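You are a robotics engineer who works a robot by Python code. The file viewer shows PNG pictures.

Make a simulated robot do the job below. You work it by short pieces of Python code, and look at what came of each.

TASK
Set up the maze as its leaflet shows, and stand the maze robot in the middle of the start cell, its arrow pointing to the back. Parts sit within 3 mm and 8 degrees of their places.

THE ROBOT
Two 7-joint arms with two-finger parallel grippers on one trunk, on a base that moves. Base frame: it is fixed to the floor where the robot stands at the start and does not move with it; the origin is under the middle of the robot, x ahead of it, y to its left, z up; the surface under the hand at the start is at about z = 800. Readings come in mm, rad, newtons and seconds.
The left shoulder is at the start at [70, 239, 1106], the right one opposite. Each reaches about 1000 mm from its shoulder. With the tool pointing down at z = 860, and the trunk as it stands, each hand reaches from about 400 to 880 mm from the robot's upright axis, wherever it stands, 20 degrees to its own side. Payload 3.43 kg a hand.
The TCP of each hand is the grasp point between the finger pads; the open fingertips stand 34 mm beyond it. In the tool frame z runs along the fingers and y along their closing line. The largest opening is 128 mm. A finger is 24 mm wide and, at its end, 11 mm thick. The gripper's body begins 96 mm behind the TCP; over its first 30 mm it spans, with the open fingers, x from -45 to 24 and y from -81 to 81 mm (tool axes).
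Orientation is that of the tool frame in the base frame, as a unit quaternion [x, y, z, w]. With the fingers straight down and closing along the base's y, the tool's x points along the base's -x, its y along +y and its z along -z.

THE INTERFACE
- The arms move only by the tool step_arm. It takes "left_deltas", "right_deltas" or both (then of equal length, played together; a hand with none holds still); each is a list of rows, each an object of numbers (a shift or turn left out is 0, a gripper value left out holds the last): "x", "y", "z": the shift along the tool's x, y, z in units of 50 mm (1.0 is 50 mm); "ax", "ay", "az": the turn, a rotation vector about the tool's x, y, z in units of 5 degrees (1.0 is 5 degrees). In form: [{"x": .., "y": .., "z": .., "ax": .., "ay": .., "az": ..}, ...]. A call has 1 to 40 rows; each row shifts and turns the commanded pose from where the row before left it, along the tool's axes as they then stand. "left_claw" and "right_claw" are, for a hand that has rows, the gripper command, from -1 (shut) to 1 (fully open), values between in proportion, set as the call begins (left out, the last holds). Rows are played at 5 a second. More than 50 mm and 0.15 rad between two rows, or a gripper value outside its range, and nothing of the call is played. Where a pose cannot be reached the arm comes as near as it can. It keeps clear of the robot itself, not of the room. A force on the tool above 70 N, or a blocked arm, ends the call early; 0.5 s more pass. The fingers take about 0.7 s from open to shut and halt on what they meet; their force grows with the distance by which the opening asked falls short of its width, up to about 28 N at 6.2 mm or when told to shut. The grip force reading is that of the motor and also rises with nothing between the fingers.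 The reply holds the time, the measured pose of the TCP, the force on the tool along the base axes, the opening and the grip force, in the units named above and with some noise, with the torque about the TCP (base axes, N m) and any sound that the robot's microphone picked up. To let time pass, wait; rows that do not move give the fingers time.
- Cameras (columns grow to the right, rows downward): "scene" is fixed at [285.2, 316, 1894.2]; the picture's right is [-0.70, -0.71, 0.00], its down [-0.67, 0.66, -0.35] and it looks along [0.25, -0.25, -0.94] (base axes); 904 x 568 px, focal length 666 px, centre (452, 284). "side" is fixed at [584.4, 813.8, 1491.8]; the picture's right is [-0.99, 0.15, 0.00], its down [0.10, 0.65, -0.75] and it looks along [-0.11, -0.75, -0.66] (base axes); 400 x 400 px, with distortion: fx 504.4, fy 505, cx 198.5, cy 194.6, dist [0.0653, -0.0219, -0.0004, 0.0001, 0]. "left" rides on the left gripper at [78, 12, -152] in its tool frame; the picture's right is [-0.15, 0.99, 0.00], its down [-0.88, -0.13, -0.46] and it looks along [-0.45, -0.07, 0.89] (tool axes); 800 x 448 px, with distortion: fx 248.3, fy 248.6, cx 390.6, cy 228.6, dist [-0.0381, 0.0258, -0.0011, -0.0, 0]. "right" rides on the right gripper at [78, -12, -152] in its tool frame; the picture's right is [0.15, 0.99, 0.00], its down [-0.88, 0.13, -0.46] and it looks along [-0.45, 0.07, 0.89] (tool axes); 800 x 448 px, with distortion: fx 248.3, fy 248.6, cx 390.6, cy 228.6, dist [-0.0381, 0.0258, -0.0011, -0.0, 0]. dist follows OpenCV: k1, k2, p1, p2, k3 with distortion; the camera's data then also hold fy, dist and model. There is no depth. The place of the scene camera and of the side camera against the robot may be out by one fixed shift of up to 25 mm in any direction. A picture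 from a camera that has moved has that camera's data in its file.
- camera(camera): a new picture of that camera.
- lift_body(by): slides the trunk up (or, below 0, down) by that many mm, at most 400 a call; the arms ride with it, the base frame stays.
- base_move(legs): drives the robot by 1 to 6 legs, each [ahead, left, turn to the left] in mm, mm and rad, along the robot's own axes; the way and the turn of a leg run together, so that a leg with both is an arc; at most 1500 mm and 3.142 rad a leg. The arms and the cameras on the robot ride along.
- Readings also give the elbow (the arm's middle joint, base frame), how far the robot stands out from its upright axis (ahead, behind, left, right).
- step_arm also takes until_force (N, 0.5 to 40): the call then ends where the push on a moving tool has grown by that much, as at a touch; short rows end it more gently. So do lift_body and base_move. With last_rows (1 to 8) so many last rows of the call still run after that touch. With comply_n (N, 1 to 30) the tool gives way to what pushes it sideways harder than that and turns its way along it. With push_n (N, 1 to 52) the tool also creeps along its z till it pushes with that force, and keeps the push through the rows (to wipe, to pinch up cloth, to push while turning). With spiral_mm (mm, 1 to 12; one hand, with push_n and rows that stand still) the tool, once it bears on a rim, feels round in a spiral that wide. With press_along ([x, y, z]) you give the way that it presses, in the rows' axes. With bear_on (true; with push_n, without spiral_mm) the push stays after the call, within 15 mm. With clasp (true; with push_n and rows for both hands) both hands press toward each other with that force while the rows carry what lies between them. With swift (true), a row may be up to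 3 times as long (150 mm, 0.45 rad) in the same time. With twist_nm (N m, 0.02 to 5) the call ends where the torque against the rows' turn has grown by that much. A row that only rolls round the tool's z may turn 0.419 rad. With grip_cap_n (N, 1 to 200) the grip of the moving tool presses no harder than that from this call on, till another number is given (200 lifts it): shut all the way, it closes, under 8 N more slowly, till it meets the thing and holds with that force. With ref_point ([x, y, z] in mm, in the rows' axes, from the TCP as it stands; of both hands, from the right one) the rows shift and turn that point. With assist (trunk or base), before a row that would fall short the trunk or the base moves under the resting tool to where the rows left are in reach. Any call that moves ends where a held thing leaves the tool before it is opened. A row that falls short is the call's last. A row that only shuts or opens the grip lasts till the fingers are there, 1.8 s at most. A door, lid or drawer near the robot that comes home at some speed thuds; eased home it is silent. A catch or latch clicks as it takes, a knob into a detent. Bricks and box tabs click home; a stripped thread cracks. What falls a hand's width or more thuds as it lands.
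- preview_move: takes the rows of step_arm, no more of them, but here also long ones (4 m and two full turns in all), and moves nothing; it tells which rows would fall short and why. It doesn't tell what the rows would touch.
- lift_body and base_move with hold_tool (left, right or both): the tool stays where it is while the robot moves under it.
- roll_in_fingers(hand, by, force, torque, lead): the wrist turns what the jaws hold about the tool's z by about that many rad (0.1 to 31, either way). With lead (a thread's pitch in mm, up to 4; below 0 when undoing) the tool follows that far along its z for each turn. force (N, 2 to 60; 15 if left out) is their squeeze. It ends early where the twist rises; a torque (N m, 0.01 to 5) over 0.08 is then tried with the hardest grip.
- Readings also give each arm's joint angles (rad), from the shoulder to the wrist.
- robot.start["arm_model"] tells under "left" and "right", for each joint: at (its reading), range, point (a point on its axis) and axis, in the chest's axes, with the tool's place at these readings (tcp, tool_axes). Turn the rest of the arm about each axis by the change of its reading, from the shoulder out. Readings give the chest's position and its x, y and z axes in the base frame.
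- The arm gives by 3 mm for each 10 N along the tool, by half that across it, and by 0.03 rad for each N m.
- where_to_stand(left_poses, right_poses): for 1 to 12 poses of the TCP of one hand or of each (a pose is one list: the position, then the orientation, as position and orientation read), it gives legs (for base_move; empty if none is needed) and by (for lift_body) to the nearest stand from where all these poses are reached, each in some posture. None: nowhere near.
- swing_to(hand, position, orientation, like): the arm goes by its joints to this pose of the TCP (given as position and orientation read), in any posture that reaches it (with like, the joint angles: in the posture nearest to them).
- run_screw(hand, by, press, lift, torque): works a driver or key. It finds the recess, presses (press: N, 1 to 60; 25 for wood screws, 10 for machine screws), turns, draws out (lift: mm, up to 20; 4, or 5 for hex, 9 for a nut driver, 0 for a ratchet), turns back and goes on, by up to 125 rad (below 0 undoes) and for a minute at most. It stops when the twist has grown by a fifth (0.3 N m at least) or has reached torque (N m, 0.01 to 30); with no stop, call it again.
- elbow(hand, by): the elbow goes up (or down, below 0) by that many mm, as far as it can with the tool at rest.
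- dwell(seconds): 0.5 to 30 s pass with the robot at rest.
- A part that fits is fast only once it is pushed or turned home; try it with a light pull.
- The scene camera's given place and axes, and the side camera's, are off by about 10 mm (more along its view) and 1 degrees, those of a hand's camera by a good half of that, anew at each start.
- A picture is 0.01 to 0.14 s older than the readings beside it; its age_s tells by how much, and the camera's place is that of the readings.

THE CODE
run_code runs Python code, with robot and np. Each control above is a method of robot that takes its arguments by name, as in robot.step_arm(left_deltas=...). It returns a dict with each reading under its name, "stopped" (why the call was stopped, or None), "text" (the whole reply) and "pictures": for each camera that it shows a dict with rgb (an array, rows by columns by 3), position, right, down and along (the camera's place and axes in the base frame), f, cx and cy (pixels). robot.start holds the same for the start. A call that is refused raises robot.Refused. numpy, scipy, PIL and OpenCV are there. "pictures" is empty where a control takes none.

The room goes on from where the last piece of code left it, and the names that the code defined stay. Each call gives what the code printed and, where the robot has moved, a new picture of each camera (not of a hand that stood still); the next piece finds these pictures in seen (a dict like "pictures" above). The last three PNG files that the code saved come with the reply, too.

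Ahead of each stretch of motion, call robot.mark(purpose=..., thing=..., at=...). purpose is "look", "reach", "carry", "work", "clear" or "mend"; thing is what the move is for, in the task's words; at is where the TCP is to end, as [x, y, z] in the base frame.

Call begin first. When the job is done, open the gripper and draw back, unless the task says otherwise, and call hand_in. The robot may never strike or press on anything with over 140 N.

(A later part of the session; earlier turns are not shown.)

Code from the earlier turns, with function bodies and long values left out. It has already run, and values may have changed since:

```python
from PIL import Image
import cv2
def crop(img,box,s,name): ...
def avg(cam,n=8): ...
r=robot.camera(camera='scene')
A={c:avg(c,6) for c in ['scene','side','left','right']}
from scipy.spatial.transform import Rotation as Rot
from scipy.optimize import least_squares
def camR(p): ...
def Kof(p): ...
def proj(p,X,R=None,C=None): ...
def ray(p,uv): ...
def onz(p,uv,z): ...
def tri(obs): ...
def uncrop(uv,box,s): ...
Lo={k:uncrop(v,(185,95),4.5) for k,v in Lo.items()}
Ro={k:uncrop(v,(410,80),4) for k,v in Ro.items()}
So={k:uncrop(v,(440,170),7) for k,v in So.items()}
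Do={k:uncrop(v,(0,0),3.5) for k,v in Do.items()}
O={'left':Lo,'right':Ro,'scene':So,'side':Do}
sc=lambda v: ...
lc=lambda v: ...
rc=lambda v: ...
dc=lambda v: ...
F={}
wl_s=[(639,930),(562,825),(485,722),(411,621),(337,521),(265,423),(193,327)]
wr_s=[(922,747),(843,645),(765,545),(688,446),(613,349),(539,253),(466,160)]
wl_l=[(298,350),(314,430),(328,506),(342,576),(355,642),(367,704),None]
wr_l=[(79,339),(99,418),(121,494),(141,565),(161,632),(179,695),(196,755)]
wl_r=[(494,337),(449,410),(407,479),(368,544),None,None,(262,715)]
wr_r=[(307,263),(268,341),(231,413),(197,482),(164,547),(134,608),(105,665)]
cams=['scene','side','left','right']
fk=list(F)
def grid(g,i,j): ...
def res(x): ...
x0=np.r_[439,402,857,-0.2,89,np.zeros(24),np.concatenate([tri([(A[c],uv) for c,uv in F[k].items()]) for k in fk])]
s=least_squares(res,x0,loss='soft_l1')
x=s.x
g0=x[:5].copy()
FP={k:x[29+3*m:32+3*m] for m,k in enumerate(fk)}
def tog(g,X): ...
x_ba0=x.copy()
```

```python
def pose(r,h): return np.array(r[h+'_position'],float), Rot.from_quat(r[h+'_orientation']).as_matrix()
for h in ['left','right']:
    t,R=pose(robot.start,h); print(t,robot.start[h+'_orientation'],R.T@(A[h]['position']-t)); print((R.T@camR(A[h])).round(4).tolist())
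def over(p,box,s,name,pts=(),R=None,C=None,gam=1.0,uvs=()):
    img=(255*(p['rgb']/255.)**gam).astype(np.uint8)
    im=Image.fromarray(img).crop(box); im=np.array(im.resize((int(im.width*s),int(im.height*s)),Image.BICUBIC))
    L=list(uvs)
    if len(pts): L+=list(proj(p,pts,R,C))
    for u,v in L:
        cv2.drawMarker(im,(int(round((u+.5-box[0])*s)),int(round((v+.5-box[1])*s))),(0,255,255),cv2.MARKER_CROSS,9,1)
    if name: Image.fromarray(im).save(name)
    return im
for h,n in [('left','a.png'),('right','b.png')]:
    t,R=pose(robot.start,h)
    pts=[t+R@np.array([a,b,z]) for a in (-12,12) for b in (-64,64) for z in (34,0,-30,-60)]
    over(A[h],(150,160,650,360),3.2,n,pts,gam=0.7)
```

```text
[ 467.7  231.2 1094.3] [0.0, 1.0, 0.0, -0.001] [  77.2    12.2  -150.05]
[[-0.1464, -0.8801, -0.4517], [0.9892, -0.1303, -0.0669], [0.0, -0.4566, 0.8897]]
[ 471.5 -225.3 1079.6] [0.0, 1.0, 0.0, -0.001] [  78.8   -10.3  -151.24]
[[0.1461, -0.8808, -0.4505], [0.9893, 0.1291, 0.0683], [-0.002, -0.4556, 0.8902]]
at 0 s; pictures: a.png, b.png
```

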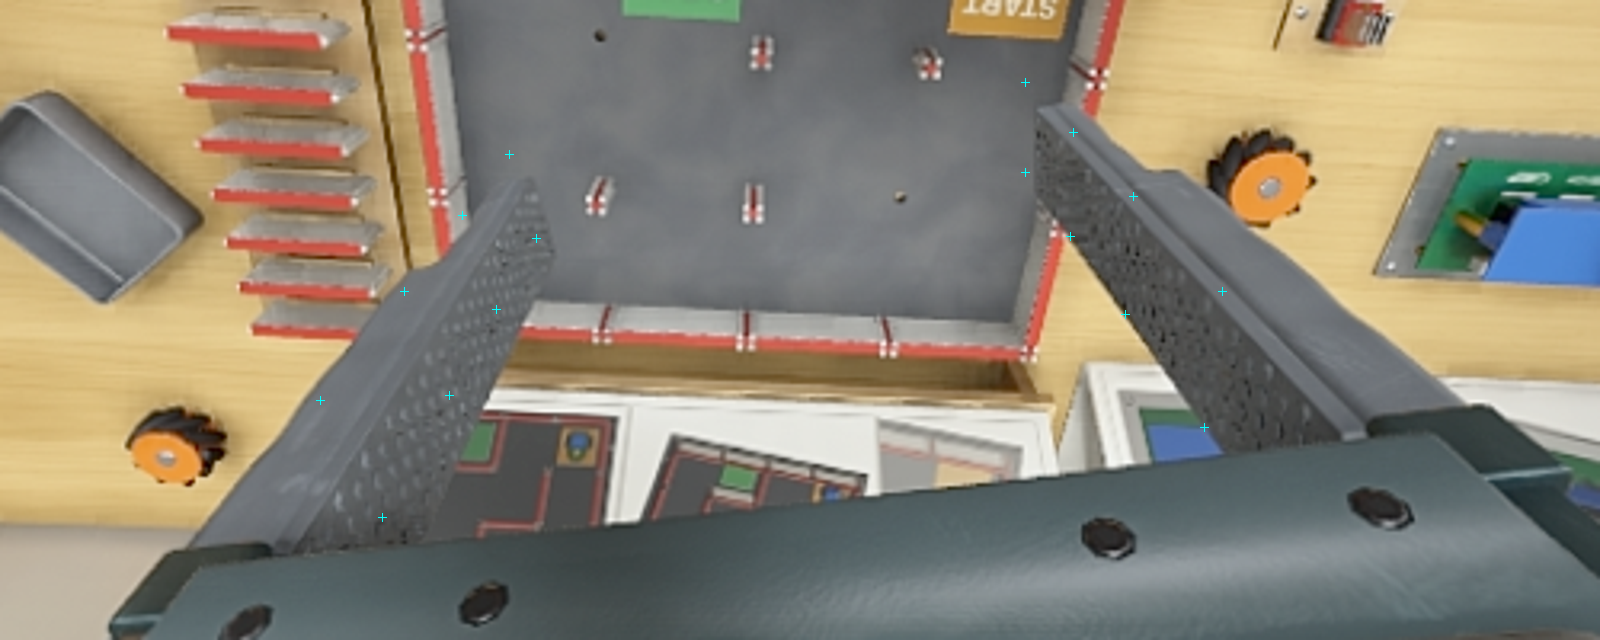

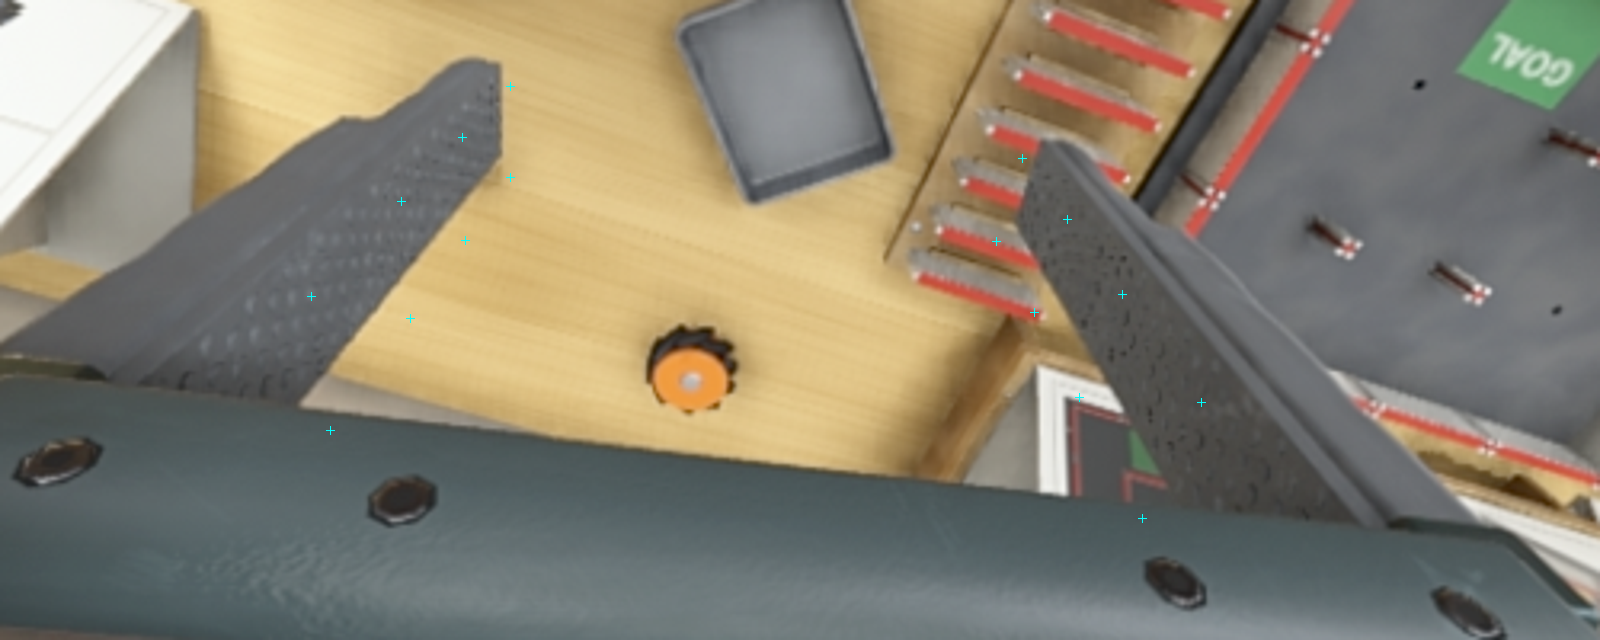

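```python
fc=lambda v:uncrop(v,(150,160),3.2)
FT={'left':[((12,-64,34),fc((535,178))),((-12,-64,34),fc((556,258))),((12,64,34),fc((1037,108))),((-12,64,34),fc((1035,198)))],
    'right':[((12,-64,34),fc((500,63))),((-12,-64,34),fc((502,155))),((12,64,34),fc((1042,139))),((-12,64,34),fc((1017,216)))]}
def res2(x):
    out=list(res(x))
    for n,c in enumerate(cams):
        if c in FT:
            d=x[5+6*n:11+6*n]; R=Rot.from_rotvec(d[3:]).as_matrix()@camR(A[c]); C=A[c]['position']+d[:3]
            t,Rt=pose(robot.start,c); t=A[c]['position']-Rt@np.array([78,12 if c=='left' else -12,-152])
            for X,uv in FT[c]: out+=list((proj(A[c],t+Rt@np.array(X),R,C)[0]-uv)/1.0)
    return np.array(out)
s=least_squares(res2,x_ba0,loss='soft_l1'); x=s.x; print(s.cost,s.fun[-16:]); print(x[:5],np.degrees(x[3]))
AC={}
for n,c in enumerate(cams):
    d=x[5+6*n:11+6*n]; print(c,d[:3],np.degrees(d[3:]))
    R=Rot.from_rotvec(d[3:]).as_matrix()@camR(A[c]); AC[c]=dict(A[c],position=A[c]['position']+d[:3],right=R[:,0],down=R[:,1],along=R[:,2])
g0=x[:5].copy(); FP={k:x[29+3*m:32+3*m] for m,k in enumerate(fk)}
for k in ['pA','pB','wl0','wr0','wl6','wr6','h31','h12','bot']: print(k,FP[k],tog(g0,FP[k]))
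print('maze leaflet top right',tri([(AC['scene'],(399,35)),(AC['side'],dc((8,78)))]),'bottom right',tri([(AC['scene'],(459,201)),(AC['side'],dc((377,528)))]))
print('other leaflet front',tri([(AC['right'],(212,164)),(AC['side'],dc((527,222))),(AC['left'],(75,312))]),onz(AC['side'],dc((527,222)),803),onz(AC['side'],dc((303,218)),803),onz(AC['right'],(212,164),803))
bs=lambda v:uncrop(v,(585,25),16); bl=lambda v:uncrop(v,(65,275),16)
for a,b in [((272,310),(515,578)),((445,265),(320,550)),((520,410),(270,435)),((358,462),(480,462))]: print(tri([(AC['scene'],bs(a)),(AC['left'],bl(b))]))

R0=np.diag([-1.,1,-1])
def Rz(deg): return Rot.from_euler('z',deg,degrees=True).as_matrix()
def Rt(deg): return Rz(deg)@R0
CMD={h:[A[h]['position']-R0@np.array([78,12 if h=='left' else -12,-152]),R0.copy()] for h in ['left','right']}
def smooth_path(pts,rad):
    pts=[np.array(p,float) for p in pts]; out=[pts[0]]
    for a,b,c in zip(pts[:-2],pts[1:-1],pts[2:]):
        r1=min(rad,np.linalg.norm(b-a)*0.5); r2=min(rad*1.5,np.linalg.norm(c-b)*0.5)
        if abs((c-b)[2])>0.9*np.linalg.norm(c-b): r1=min(rad*1.5,np.linalg.norm(b-a)*0.5); r2=min(rad,np.linalg.norm(c-b)*0.5)
        p0=b+(a-b)/np.linalg.norm(a-b)*r1; p2=b+(c-b)/np.linalg.norm(c-b)*r2
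        for t in np.linspace(0,1,15): out.append((1-t)**2*p0+2*t*(1-t)*b+t*t*p2)
    out.append(pts[-1]); out=np.array(out); s=np.r_[0,np.cumsum(np.linalg.norm(np.diff(out,axis=0),axis=1))]
    return out,s
def plan(h,way,R1=None,v=38,rad=25,n=None,turn=(0,1),w=0.125):
    p0,Ra=CMD[h]; R1=Ra if R1 is None else R1
    path,s=smooth_path([p0]+list(way),rad); L=s[-1]
    rv=Rot.from_matrix(Ra.T@R1).as_rotvec(); ang=np.linalg.norm(rv)
    def prof(n):
        k=np.arange(n)+0.5; wv=np.minimum(1,np.minimum(k,n-k)/2.5); return np.cumsum(wv)/wv.sum()
    def tf(u): return np.clip((u-turn[0])/(turn[1]-turn[0]),0,1)
    if n is None:
        n=1
        while True:
            u=np.r_[0,prof(n)]
            if np.diff(u).max()*L<=v and np.diff(tf(u)).max()*ang<=w: break
            n+=1
    rows=[]; p,R=p0,Ra
    for u in prof(n):
        q=np.array([np.interp(u*L,s,path[:,k]) for k in range(3)]); Rn=Ra@Rot.from_rotvec(rv*tf(u)).as_matrix()
        d=R.T@(q-p)/50; a=np.degrees(Rot.from_matrix(R.T@Rn).as_rotvec())/5
        rows.append(dict(x=float(d[0]),y=float(d[1]),z=float(d[2]),ax=float(a[0]),ay=float(a[1]),az=float(a[2]))); p,R=q,Rn
    return rows,[p,R]
YAW=np.degrees(g0[3])
rl,el=plan('left',[[FP['pA'][0],FP['pA'][1],935]],Rt(YAW))
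rr,er=plan('right',[[640,-470,1010]],Rt(-20),n=len(rl))
print(len(rl),robot.preview_move(left_deltas=rl,right_deltas=rr)['text'])
```

```text
45.39132104225498 [-0.2  -0.31  0.8  -0.21 -0.57  0.59 -0.18 -0.45  0.36 -0.67 -0.02  0.69  0.36 -0.56 -0.61  3.06]
[441.13 412.41 838.19  -0.2   89.51] -11.377431907733676
scene [  7.27  -1.73 -36.42] [ 1.14 -0.01 -0.52]
side [  4.16   3.49 -19.55] [0.18 0.2  0.41]
left [-7.14 -4.49  1.59] [0.24 0.2  0.34]
right [ 8.03  2.96 -8.46] [-0.4   0.07 -0.15]
pA [413.19 -12.91 837.85] [  56.51 -422.48   -0.34]
pB [403.55 -61.81 838.41] [  56.7  -472.32    0.21]
wl0 [451.43  -4.66 837.76] [  92.37 -406.85   -0.43]
wr0 [435.75 -84.6  836.45] [  92.77 -488.31   -1.74]
wl6 [632.6  -42.3  837.18] [ 277.41 -408.01   -1.01]
wr6 [ 616.46 -120.98  838.02] [ 277.1  -488.32   -0.18]
h31 [476.15 131.42 808.43] [  89.76 -268.56  -29.76]
h12 [599.02 289.35 808.46] [179.07 -89.5  -29.73]
bot [ 695.2  -498.92  808.17] [ 428.86 -843.31  -30.02]
maze leaflet top right [ 799.21  -75.46 1116.37] bottom right [654.53 -46.28 854.42]
other leaflet front [ 564.32 -420.22  883.46] [ 533.98 -523.45  803.  ] [ 713.82 -552.76  803.  ] [ 534.53 -521.8   803.  ]
[ 708.91 -483.78  822.43]
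[ 698.44 -502.09  823.51]
[ 677.48 -491.18  824.98]
[ 687.8  -474.04  822.4 ]
11 every row is in reach
at 0 s; pictures: scene, side
```

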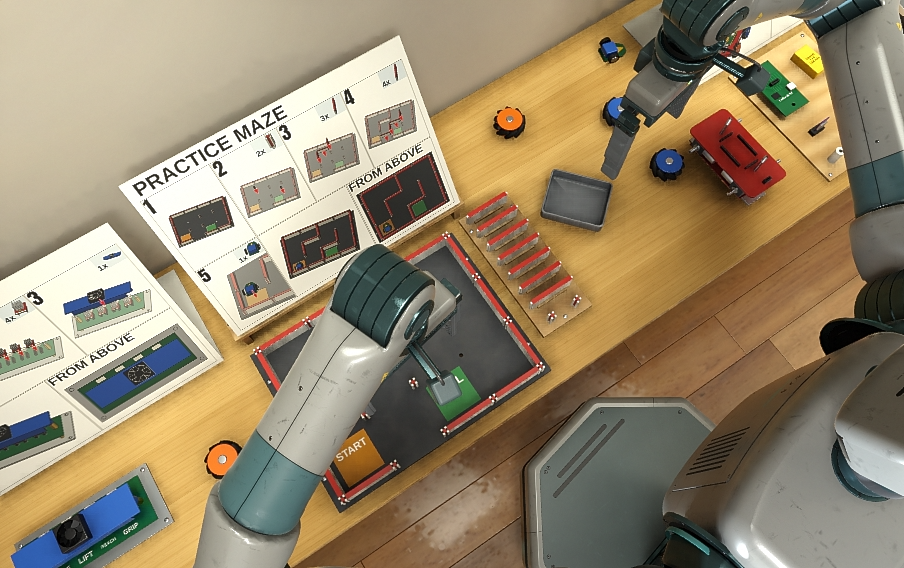

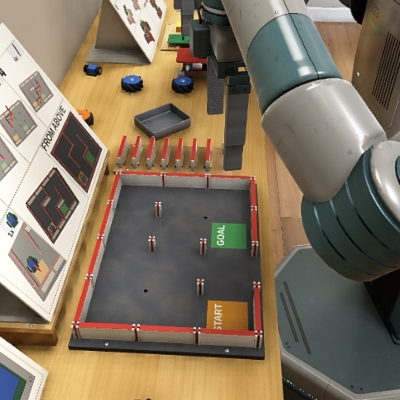

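```python
LOG=[]; V=[]
def claw(mm): return float(mm/64-1)
def ypr(R):
    e=Rot.from_matrix(R@R0.T).as_euler('zyx',degrees=True); return e
def show(r,h):
    t,R=pose(r,h); s='t=%.1f %s pos %s cmd %s ypr %s cmd %s F %s T %s gap %.1f grip %.1f stop %s'%(r['clock'],h,t,CMD[h][0],ypr(R),ypr(CMD[h][1]),r[h+'_contact_force'],r[h+'_ft_torque'],r[h+'_finger_gap'],r[h+'_grip_force'],r['stopped']); print(s)
def go(h,way,R1=None,gap=None,kw={},**k):
    global last
    rows,e=plan(h,way,R1,**k); a={h+'_deltas':rows}; a.update(kw)
    if gap is not None: a[h+'_claw']=claw(gap)
    r=robot.step_arm(**a); CMD[h]=e; last=r; LOG.append((h,e,{k:v for k,v in r.items() if k!='pictures'})); show(r,h); return r
def view(h,name,n=5):
    p=avg(h,n); p['name']=name; p['h']=h; p['cmd']=[CMD[h][0].copy(),CMD[h][1].copy()]; p['read']=pose(last,h); p['gap']=last[h+'_finger_gap']; V.append(p); return p
robot.mark(purpose='reach',thing='maze robot',at=[680,-400,980])
r=go('right',[[680,-400,980]],Rt(-120),gap=60)
robot.mark(purpose='reach',thing='post',at=[413,-13,857])
r=go('left',[[413,-13,920]],Rt(YAW),gap=32)
print(r['text']); print(r['pictures'].keys())
vl=view('left','overA'); vr=view('right','botfar')
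for p in (vl,vr):
    t,R=p['read']; print(R.T@(p['position']-t),(R.T@camR(p)).round(4).tolist()); t,R=p['cmd']; print(R.T@(p['position']-t),(R.T@camR(p)).round(4).tolist())
```

```text
t=5.2 right pos [ 678.7 -401.1  979.4] cmd [ 680. -400.  980.] ypr [-119.84    0.06    0.1 ] cmd [-120.    0.   -0.] F [-0.1, 0.0, 0.2] T [0.01, -0.02, -0.03] gap 60.1 grip 0.0 stop None
t=8.8 left pos [410.  -13.9 920.4] cmd [413. -13. 920.] ypr [-11.25   0.11   0.01] cmd [-11.38   0.    -0.  ] F [0.1, -0.3, 0.2] T [-0.01, -0.02, -0.04] gap 31.7 grip 0.1 stop None
clock: 8.8
left_position: [410.0, -13.9, 920.4]
left_orientation: [0.098, 0.995, 0.0, -0.001]
left_contact_force: [0.1, -0.3, 0.2]
left_ft_torque: [-0.01, -0.02, -0.04]
left_finger_gap: 31.7
left_grip_force: 0.1
left_joint angles: [1.669, 0.253, -1.51, 2.169, -1.447, 1.587, -1.415]
left_elbow: [492.0, 315.3, 1150.2]
right_position: [678.7, -401.6, 978.7]
right_orientation: [0.865, 0.501, 0.0, -0.001]
right_contact_force: [-0.1, 0.3, -0.1]
right_ft_torque: [0.05, 0.01, 0.0]
right_finger_gap: 60.1
right_grip_force: 0.0
right_joint angles: [1.824, 0.846, -1.688, 1.372, -1.421, 1.674, -0.527]
right_elbow: [369.8, -538.8, 1177.6]
left joints allow a turn about the tool's z of: [1.571, -5.411]
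trunk travel left (down, up): [-586.0, 354.0]
robot x, y, heading: [-1.8, -2.0, 0.004]
stands out: [748.0, 299.0, 383.0, 616.0]
chest position: [4.2, -1.3, 1105.2]
chest axes: [[1.0, 0.0, -0.0043], [0.0, 1.0, 0.0014], [0.0043, -0.0014, 1.0]]
dict_keys([])
[  77.23   11.99 -152.05] [[-0.1447, -0.8805, -0.4513], [0.9895, -0.1284, -0.0668], [0.0008, -0.4563, 0.8898]]
[  79.71   10.38 -152.6 ] [[-0.1425, -0.8817, -0.4497], [0.9898, -0.1264, -0.066], [0.0013, -0.4545, 0.8907]]
[  77.89  -10.85 -152.  ] [[0.1465, -0.8805, -0.4509], [0.9892, 0.1321, 0.0635], [0.0037, -0.4553, 0.8903]]
[  75.67  -11.13 -150.8 ] [[0.1492, -0.8806, -0.4498], [0.9888, 0.1353, 0.0632], [0.0052, -0.4542, 0.8909]]
at 9 s; pictures: scene, right, left, side
```

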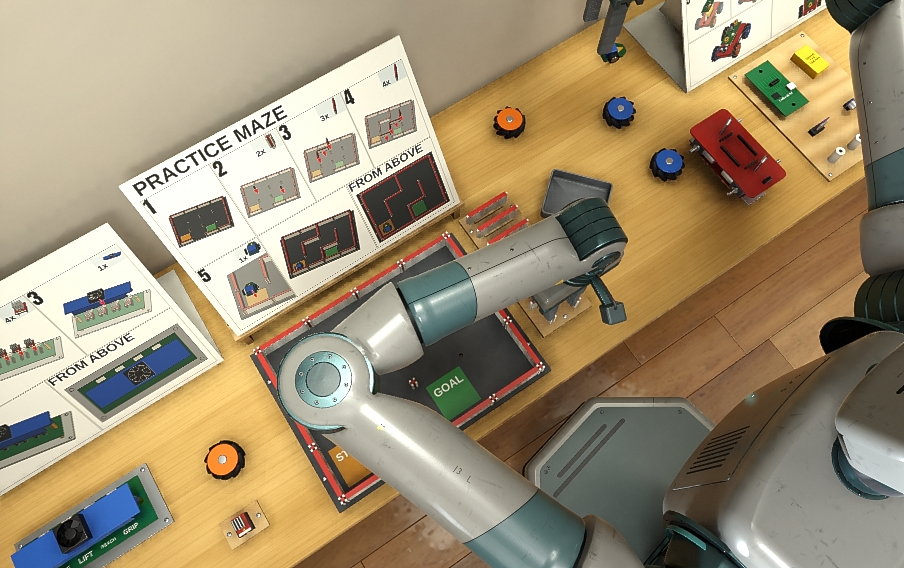

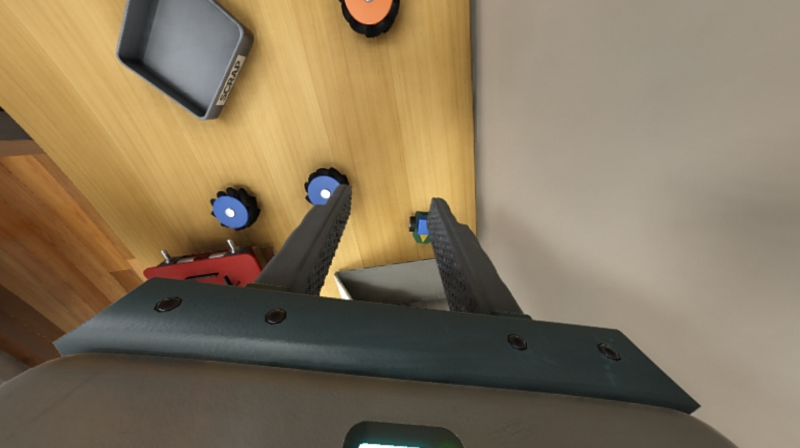

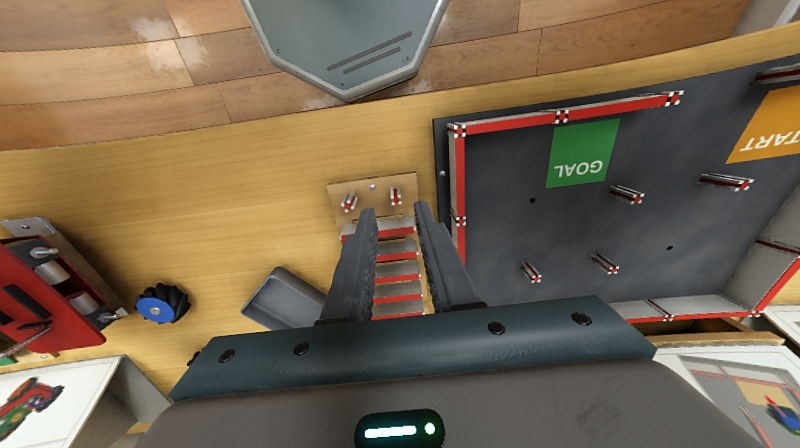

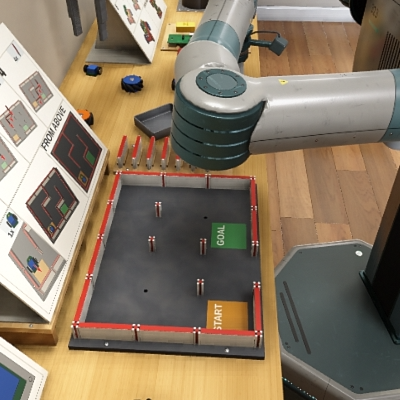

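```python
over(vl,(325,165,475,255),10,'a.png',gam=0.8)
over(vl,(430,80,700,290),6,'b.png',gam=0.8)
over(vl,(590,50,800,330),5,'c.png',gam=0.8)
print(vl['position'],seen['left']['position'],seen['left']['along']*100,vl['along']*100)
print(vr['position'],seen['right']['position'])
```

```text
[ 336.9   12.9 1072.6] [ 336.9   12.9 1072.6] [ 42.79 -15.34 -89.07] [ 42.79 -15.34 -89.07]
[ 708.2 -328.9 1130.8] [ 708.2 -328.9 1130.8]
at 9 s; pictures: a.png, b.png, c.png
```

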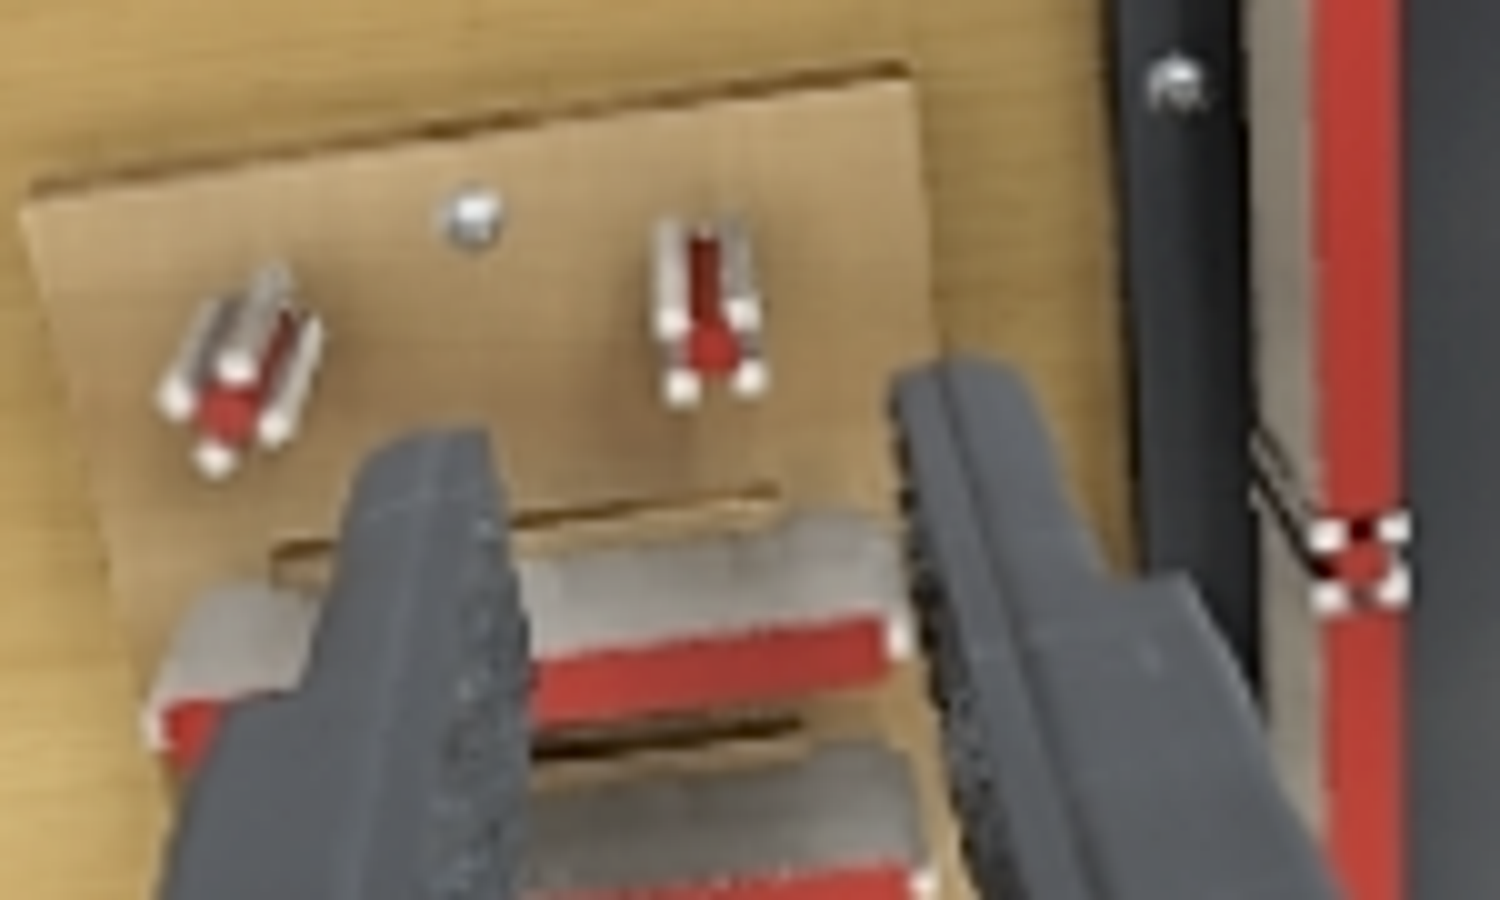

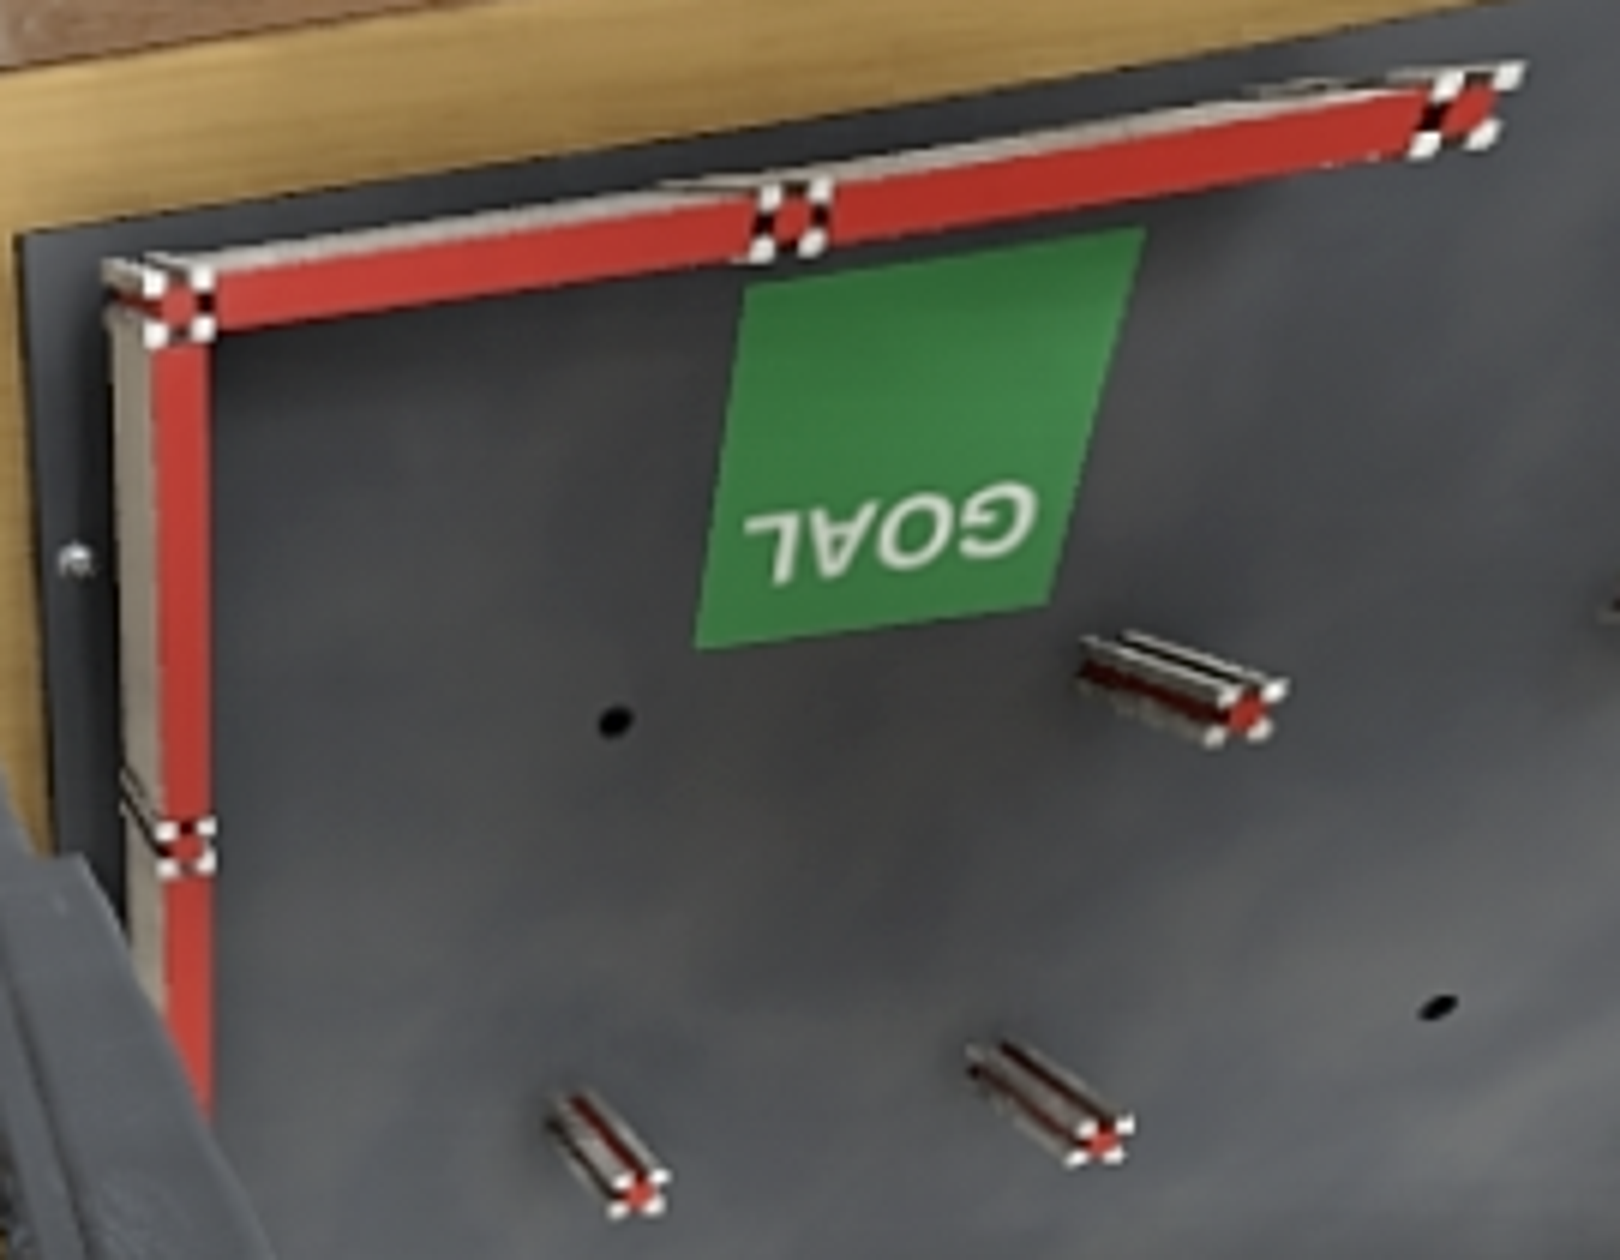

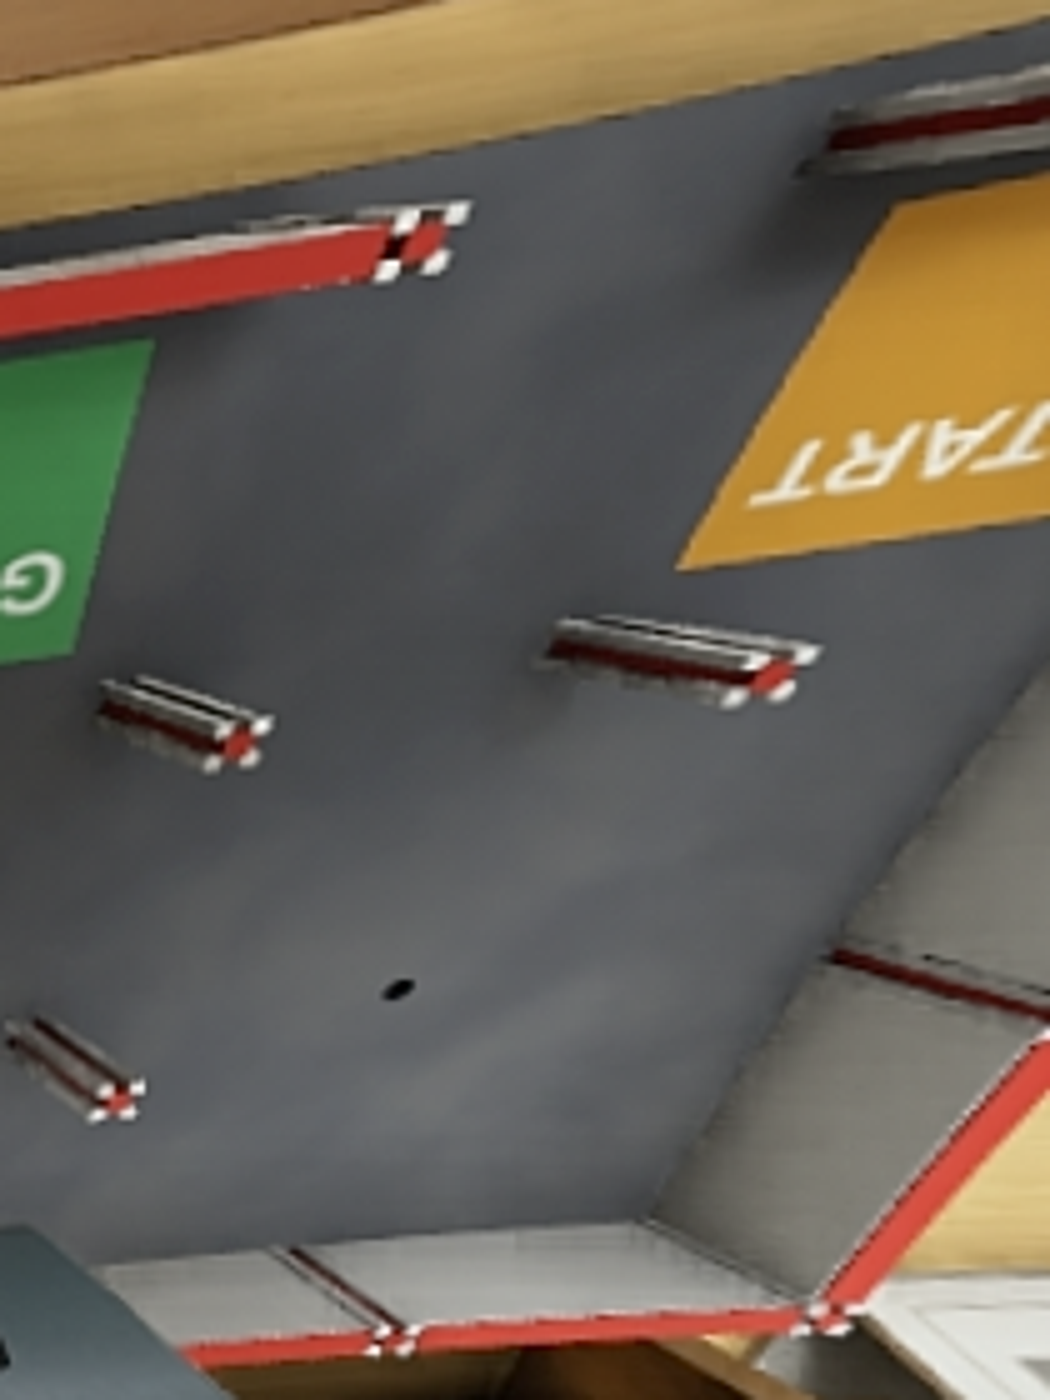

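```python
from scipy import ndimage as ndi
def orth(M):
    u,s,vt=np.linalg.svd(M); return u@vt
MN={'left':(np.array([77.8,11.7,-151.8]),orth(np.array([[-0.146,-0.8805,-0.451],[0.9893,-0.130,-0.0666],[0,-0.4559,0.890]]))),
    'right':(np.array([77.8,-11.7,-151.8]),orth(np.array([[0.146,-0.8805,-0.451],[0.9893,0.130,0.0666],[0,-0.4559,0.890]])))}
def toolof(p):
    c,M=MN[p['h']]; R=camR(p)@M.T; return p['position']-R@c,R
for h in ['left','right']:
    A[h].update(h=h,name='start'+h,read=pose(robot.start,h),gap=128)
MT={}
for h in ['left','right']:
    t,R=toolof(A[h]); MT[h]=np.r_[R.T@(AC[h]['position']-t)-MN[h][0],Rot.from_matrix(R.T@camR(AC[h])@MN[h][1].T).as_rotvec()]
def campose(p,m=None,d=None):
    m=MT[p['h']] if m is None else m; d=p.get('d',np.zeros(6)) if d is None else d
    t,R=p['tool'] if 'tool' in p else toolof(p)
    t=t+d[:3]; R=Rot.from_rotvec(d[3:]).as_matrix()@R; c,M=MN[p['h']]
    return R@Rot.from_rotvec(m[3:]).as_matrix()@M, t+R@(c+m[:3])
def cal(p):
    R,C=campose(p); return dict(p,position=C,right=R[:,0],down=R[:,1],along=R[:,2])
def toolcam(p,m=None):
    m=MT[p['h']] if m is None else m; c,M=MN[p['h']]; R=Rot.from_rotvec(m[3:]).as_matrix()@M
    return dict(p,position=c+m[:3],right=R[:,0],down=R[:,1],along=R[:,2])
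G=np.r_[g0,30,3.4]  # x,y,ztop,yaw,pitch,height,dot offset
def gp(G,q):
    # q rows: i,j,si,sj,onboard
    q=np.atleast_2d(np.array(q,float)); c,s=np.cos(G[3]),np.sin(G[3]); I=q[:,0]*G[4]+q[:,2]*G[6]; J=q[:,1]*G[4]+q[:,3]*G[6]
    return np.c_[G[0]+J*c+I*s,G[1]+J*s-I*c,G[2]-q[:,4]*G[5]]
def peak(img,uv,rad=1.6,sg=0.7):
    u0,v0=int(round(uv[0])),int(round(uv[1])); W=7
    if u0<W or v0<W or u0>=img.shape[1]-W or v0>=img.shape[0]-W: return None
    pt=img[v0-W:v0+W+1,u0-W:u0+W+1].astype(np.float32); S=10
    big=ndi.gaussian_filter(cv2.resize(pt,None,fx=S,fy=S,interpolation=cv2.INTER_CUBIC),sg*S)
    yy,xx=np.mgrid[:big.shape[0],:big.shape[1]]; U=(xx+.5)/S-.5+u0-W; Vv=(yy+.5)/S-.5+v0-W
    d=np.hypot(U-uv[0],Vv-uv[1]); k=np.argmax(np.where(d<rad,big,-1e9))
    if d.flat[k]>rad-0.15: return None
    return np.array([U.flat[k],Vv.flat[k]]),big.flat[k],big.flat[k]-np.median(pt)
FIX=[(i,j) for i in range(5) for j in range(4) if (i,j) not in [(3,1),(1,2)]]
QD=np.array([(i,j,a,b,0) for i,j in FIX for a in(-1,1) for b in(-1,1)],float)
def detect(p,search=5):
    img=p['rgb'].min(2).astype(np.float32); R,C=campose(p); X=gp(G,QD); uv=proj(p,X,R,C); c=(X-C)@R
    dog=ndi.gaussian_filter(img,0.8)-ndi.gaussian_filter(img,2.5); obs=[]
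    for k in range(0,len(QD),4):
        u=uv[k:k+4]
        if c[k,2]<20 or np.abs(c[k,:2]/c[k,2]).max()>1.7 or u.min()<9 or u[:,0].max()>790 or u[:,1].max()>438: continue
        sp=min(np.linalg.norm(u[0]-u[1]),np.linalg.norm(u[0]-u[2]))
        if sp<3.3: continue
        sh=np.array([(a,b) for a in np.arange(-search,search+.1,.5) for b in np.arange(-search,search+.1,.5)])
        w=u[None]+sh[:,None]; sc_=ndi.map_coordinates(dog,[w[...,1],w[...,0]],order=1); b=np.argmax(sc_.min(1)+sc_.mean(1))
        if sc_[b].min()<15: continue
        ctr=w[b].mean(0); col=p['rgb'][int(round(ctr[1])),int(round(ctr[0]))].astype(int)
        if col[0]-col[1]<40: continue
        pk=[peak(dog,q,1.5,0.3) for q in w[b]]
        if any(q is None for q in pk): continue
        obs+=[np.r_[QD[k+n],pk[n][0]] for n in range(4)]
    for ij in p.get('holes',[]):
        u=proj(p,gp(G,[ij+(0,0,1)]),R,C)[0]; q=peak(-p['rgb'].mean(2),u,min(search+1,4.5),1.5)
        if q is not None and q[2]>12: obs.append(np.r_[ij,0,0,1,q[0]])
    p['obs']=np.array(obs).reshape(-1,7); return len(obs)
def ba(views,h='left',verbose=True,sd=(0.3,0.001),fixG=False):
    global G
    vs=[p for p in views if len(p['obs'])>=4]
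    for p in vs: p['tool']=toolof(p)
    Gp=G.copy()
    def f(x):
        g=x[:7]; m=x[7:13]; out=[m[:3]/5,m[3:]/0.007,[(g[4]-90)/0.3]]
        if fixG: out.append((g-Gp)/np.array([.2,.2,.3,.0005,.02,.05,.05]))
        tc=toolcam(A[h],m); out.append(((proj(tc,[a for a,b in FT[h]])-np.array([b for a,b in FT[h]]))/1.0).ravel())
        for n,p in enumerate(vs):
            d=x[13+6*n:19+6*n]; R,C=campose(p,m,d); out+=[d[:3]/sd[0],d[3:]/sd[1]]
            e=(proj(p,gp(g,p['obs'][:,:5]),R,C)-p['obs'][:,5:]); p['e']=e; out.append((e/0.35).ravel())
        return np.concatenate(out)
    x0=np.r_[G,MT[h],np.concatenate([p.get('d',np.zeros(6)) for p in vs])]
    s=least_squares(f,x0,loss='soft_l1',f_scale=2,x_scale='jac'); x=s.x; MT[h]=x[7:13].copy()
    if not fixG: G=x[:7].copy()
    sg=np.sqrt(np.diag(np.linalg.inv(s.jac.T@s.jac))); f(x)
    for n,p in enumerate(vs): p['d']=x[13+6*n:19+6*n].copy()
    print('G',x[:7],'yaw %.3f'%np.degrees(x[3]),'+-',sg[:3]); print('mount',MT[h][:3],np.degrees(MT[h][3:]),'+-',sg[7:10],np.degrees(sg[10:13]))
    if verbose:
        for p in vs: print(' ',p['name'],len(p['obs']),'rms %.2f'%np.sqrt((p['e']**2).mean()),'d',p['d'][:3],np.degrees(p['d'][3:]),'read-cam',p['read'][0]-p['tool'][0])
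VL=[A['left'],vl]
for p in VL: p['holes']=[(3,1),(1,2)]; print(detect(p))
ba(VL)
for p in VL: print(detect(p,1.5))
ba(VL)
ac=lambda v:uncrop(v,(325,165),10)
def dots(p,uvs):
    img=p['rgb'].min(2).astype(np.float32); dog=ndi.gaussian_filter(img,0.8)-ndi.gaussian_filter(img,2.5)
    return [peak(dog,u,1.8,0.3)[0] for u in uvs]
def sq(X):
    X=np.array(X); c=X.mean(0); z=(X[:,0]-c[0])+1j*(X[:,1]-c[1]); return c,np.degrees(np.angle(-(z**4).sum()))/4,np.abs(z).mean()/2**.5
dA=dots(vl,[ac(q) for q in [(672,320),(740,311),(682,386),(749,378)]]); dB=dots(vl,[ac(q) for q in [(234,364),(176,397),(215,458),(273,425)]])
for d,k in((dA,'pA'),(dB,'pB')): print(sq([onz(cal(vl),u,G[2]) for u in d]),tri([(cal(vl),np.mean(d,0)),(cal(A['left']),F[k]['left'])]))
over(toolcam(vl),(325,165,475,255),10,'a.png',[(a,b,z) for a in(-12,0,12) for b in(-16,16) for z in(34,20,0)],gam=0.8)
```

```text
50
42
G [441.07 413.69 836.57  -0.2   89.75  29.95   3.6 ] yaw -11.401 +- [1.02 0.72 1.4 ]
mount [ 6.08 -4.63 -0.98] [-0.34  0.4  -0.34] +- [0.68 0.5  1.21] [0.06 0.07 0.12]
  startleft 50 rms 0.20 d [0.06 0.03 0.06] [-0.    0.    0.03] read-cam [-0.72 -0.45  1.69]
  overA 42 rms 0.17 d [-0.06 -0.03 -0.06] [ 0.01  0.   -0.02] read-cam [-0.67 -0.13 -0.28]
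50
42
G [441.07 413.69 836.57  -0.2   89.75  29.95   3.6 ] yaw -11.401 +- [1.02 0.72 1.4 ]
mount [ 6.08 -4.63 -0.98] [-0.34  0.4  -0.34] +- [0.68 0.5  1.21] [0.06 0.07 0.12]
  startleft 50 rms 0.20 d [0.06 0.03 0.06] [-0.    0.    0.03] read-cam [-0.72 -0.45  1.69]
  overA 42 rms 0.17 d [-0.06 -0.03 -0.06] [ 0.01  0.   -0.02] read-cam [-0.67 -0.13 -0.28]
(array([412.95, -13.15, 836.57]), np.float64(-11.68384051753266), np.float64(3.5386664047072767)) [413.32 -13.24 835.22]
(array([403.  , -62.09, 836.57]), np.float64(8.501734786429536), np.float64(3.628222070956293)) [403.38 -62.4  836.01]
at 9 s; pictures: a.png
```

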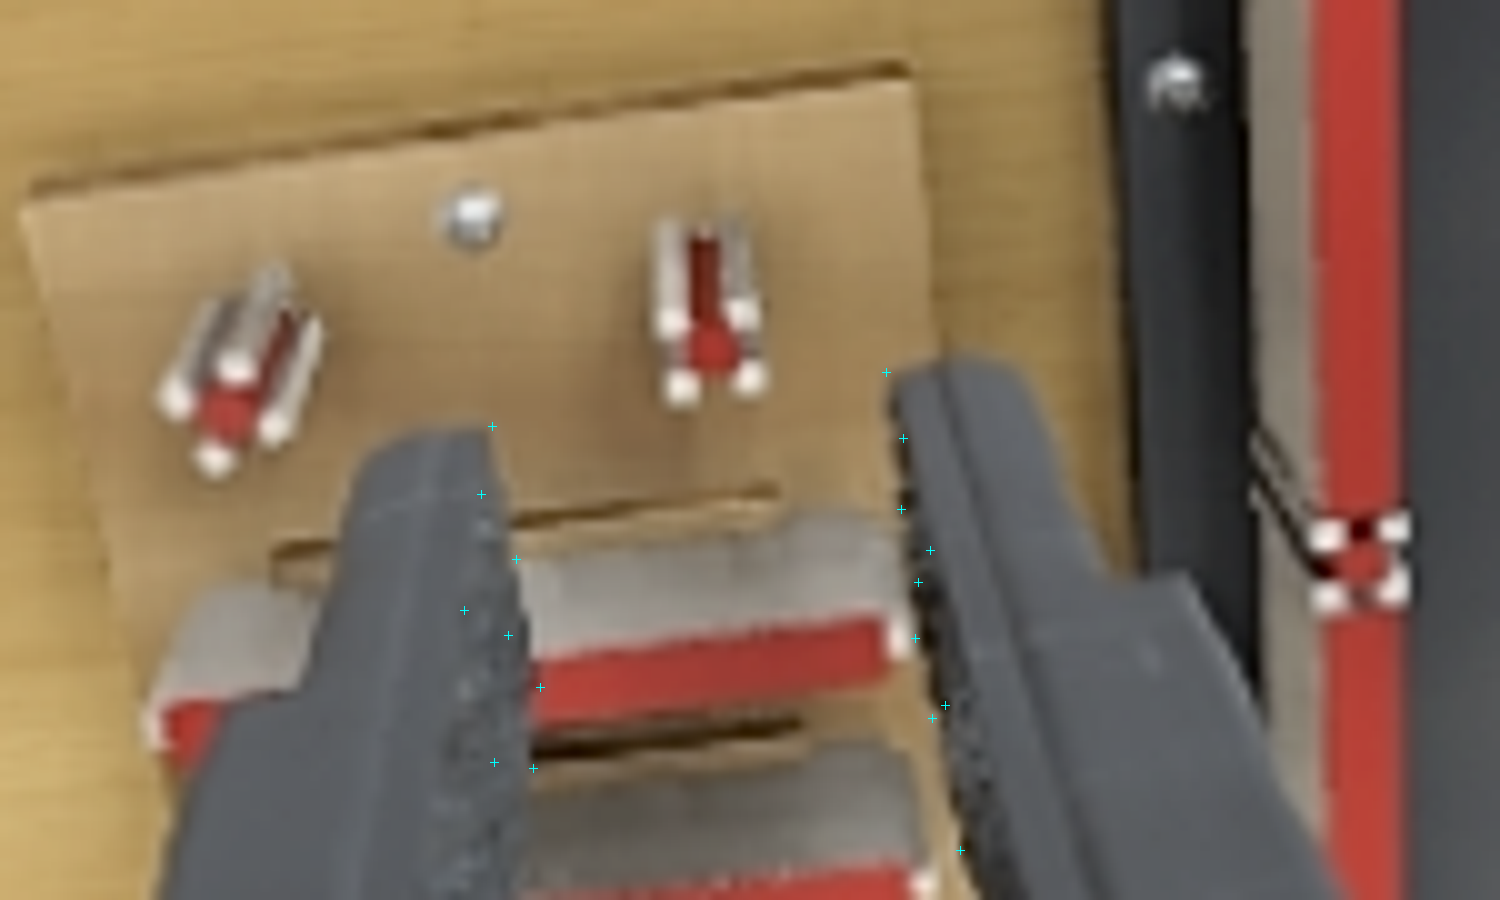

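```python
def sync(p,use_d=True):
    t,R=toolof(p); d=p.get('d',np.zeros(6)) if use_d else np.zeros(6)
    CMD[p['h']]=[t+d[:3],Rot.from_rotvec(d[3:]).as_matrix()@R]
def look(name,holes=(),doba=True,search=2,n=5):
    p=view('left',name,n); p['holes']=list(holes); k=detect(p,search); t,R=toolof(p)
    print(name,'obs',k,'tool',t,ypr(R),'minus cmd',t-CMD['left'][0],ypr(R)-ypr(CMD['left'][1])); VL.append(p)
    if doba: ba(VL)
    return p
YAW=np.degrees(G[3]); sync(vl)
robot.mark(purpose='reach',thing='post',at=[413,-13,850])
r=go('left',[[413.1,-13.2,850]],Rt(YAW),v=22)
p=look('atA',[(3,1),(1,2)])
over(toolcam(p),(325,165,475,275),9,'a.png',[(a,b,14) for a in(-3.6,3.6) for b in(-3.6,3.6)],gam=0.8)
```

```text
t=10.4 left pos [414.8 -11.  852.3] cmd [413.1 -13.2 850. ] ypr [-11.25   0.22   0.14] cmd [-11.4   0.   -0. ] F [-0.1, 0.3, -0.5] T [-0.03, 0.01, 0.02] gap 31.7 grip 0.0 stop None
atA obs 14 tool [414.28 -10.74 852.27] [-11.28   0.16   0.06] minus cmd [1.18 2.46 2.27] [0.12 0.16 0.06]
G [441.12 413.56 837.08  -0.2   89.61  29.93   3.58] yaw -11.461 +- [1.   0.68 1.35]
mount [ 5.96 -4.59 -0.97] [-0.34  0.42 -0.31] +- [0.67 0.49 1.21] [0.05 0.06 0.12]
  startleft 50 rms 0.20 d [0.05 0.07 0.03] [0.   0.   0.01] read-cam [-0.72 -0.45  1.69]
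  overA 42 rms 0.16 d [-0.25  0.43  0.05] [ 0.03 -0.   -0.04] read-cam [-0.67 -0.13 -0.28]
  atA 14 rms 0.20 d [ 0.19 -0.6  -0.08] [-0.02  0.01  0.03] read-cam [ 0.52 -0.26  0.03]
at 10 s; pictures: scene, left, side, a.png
```

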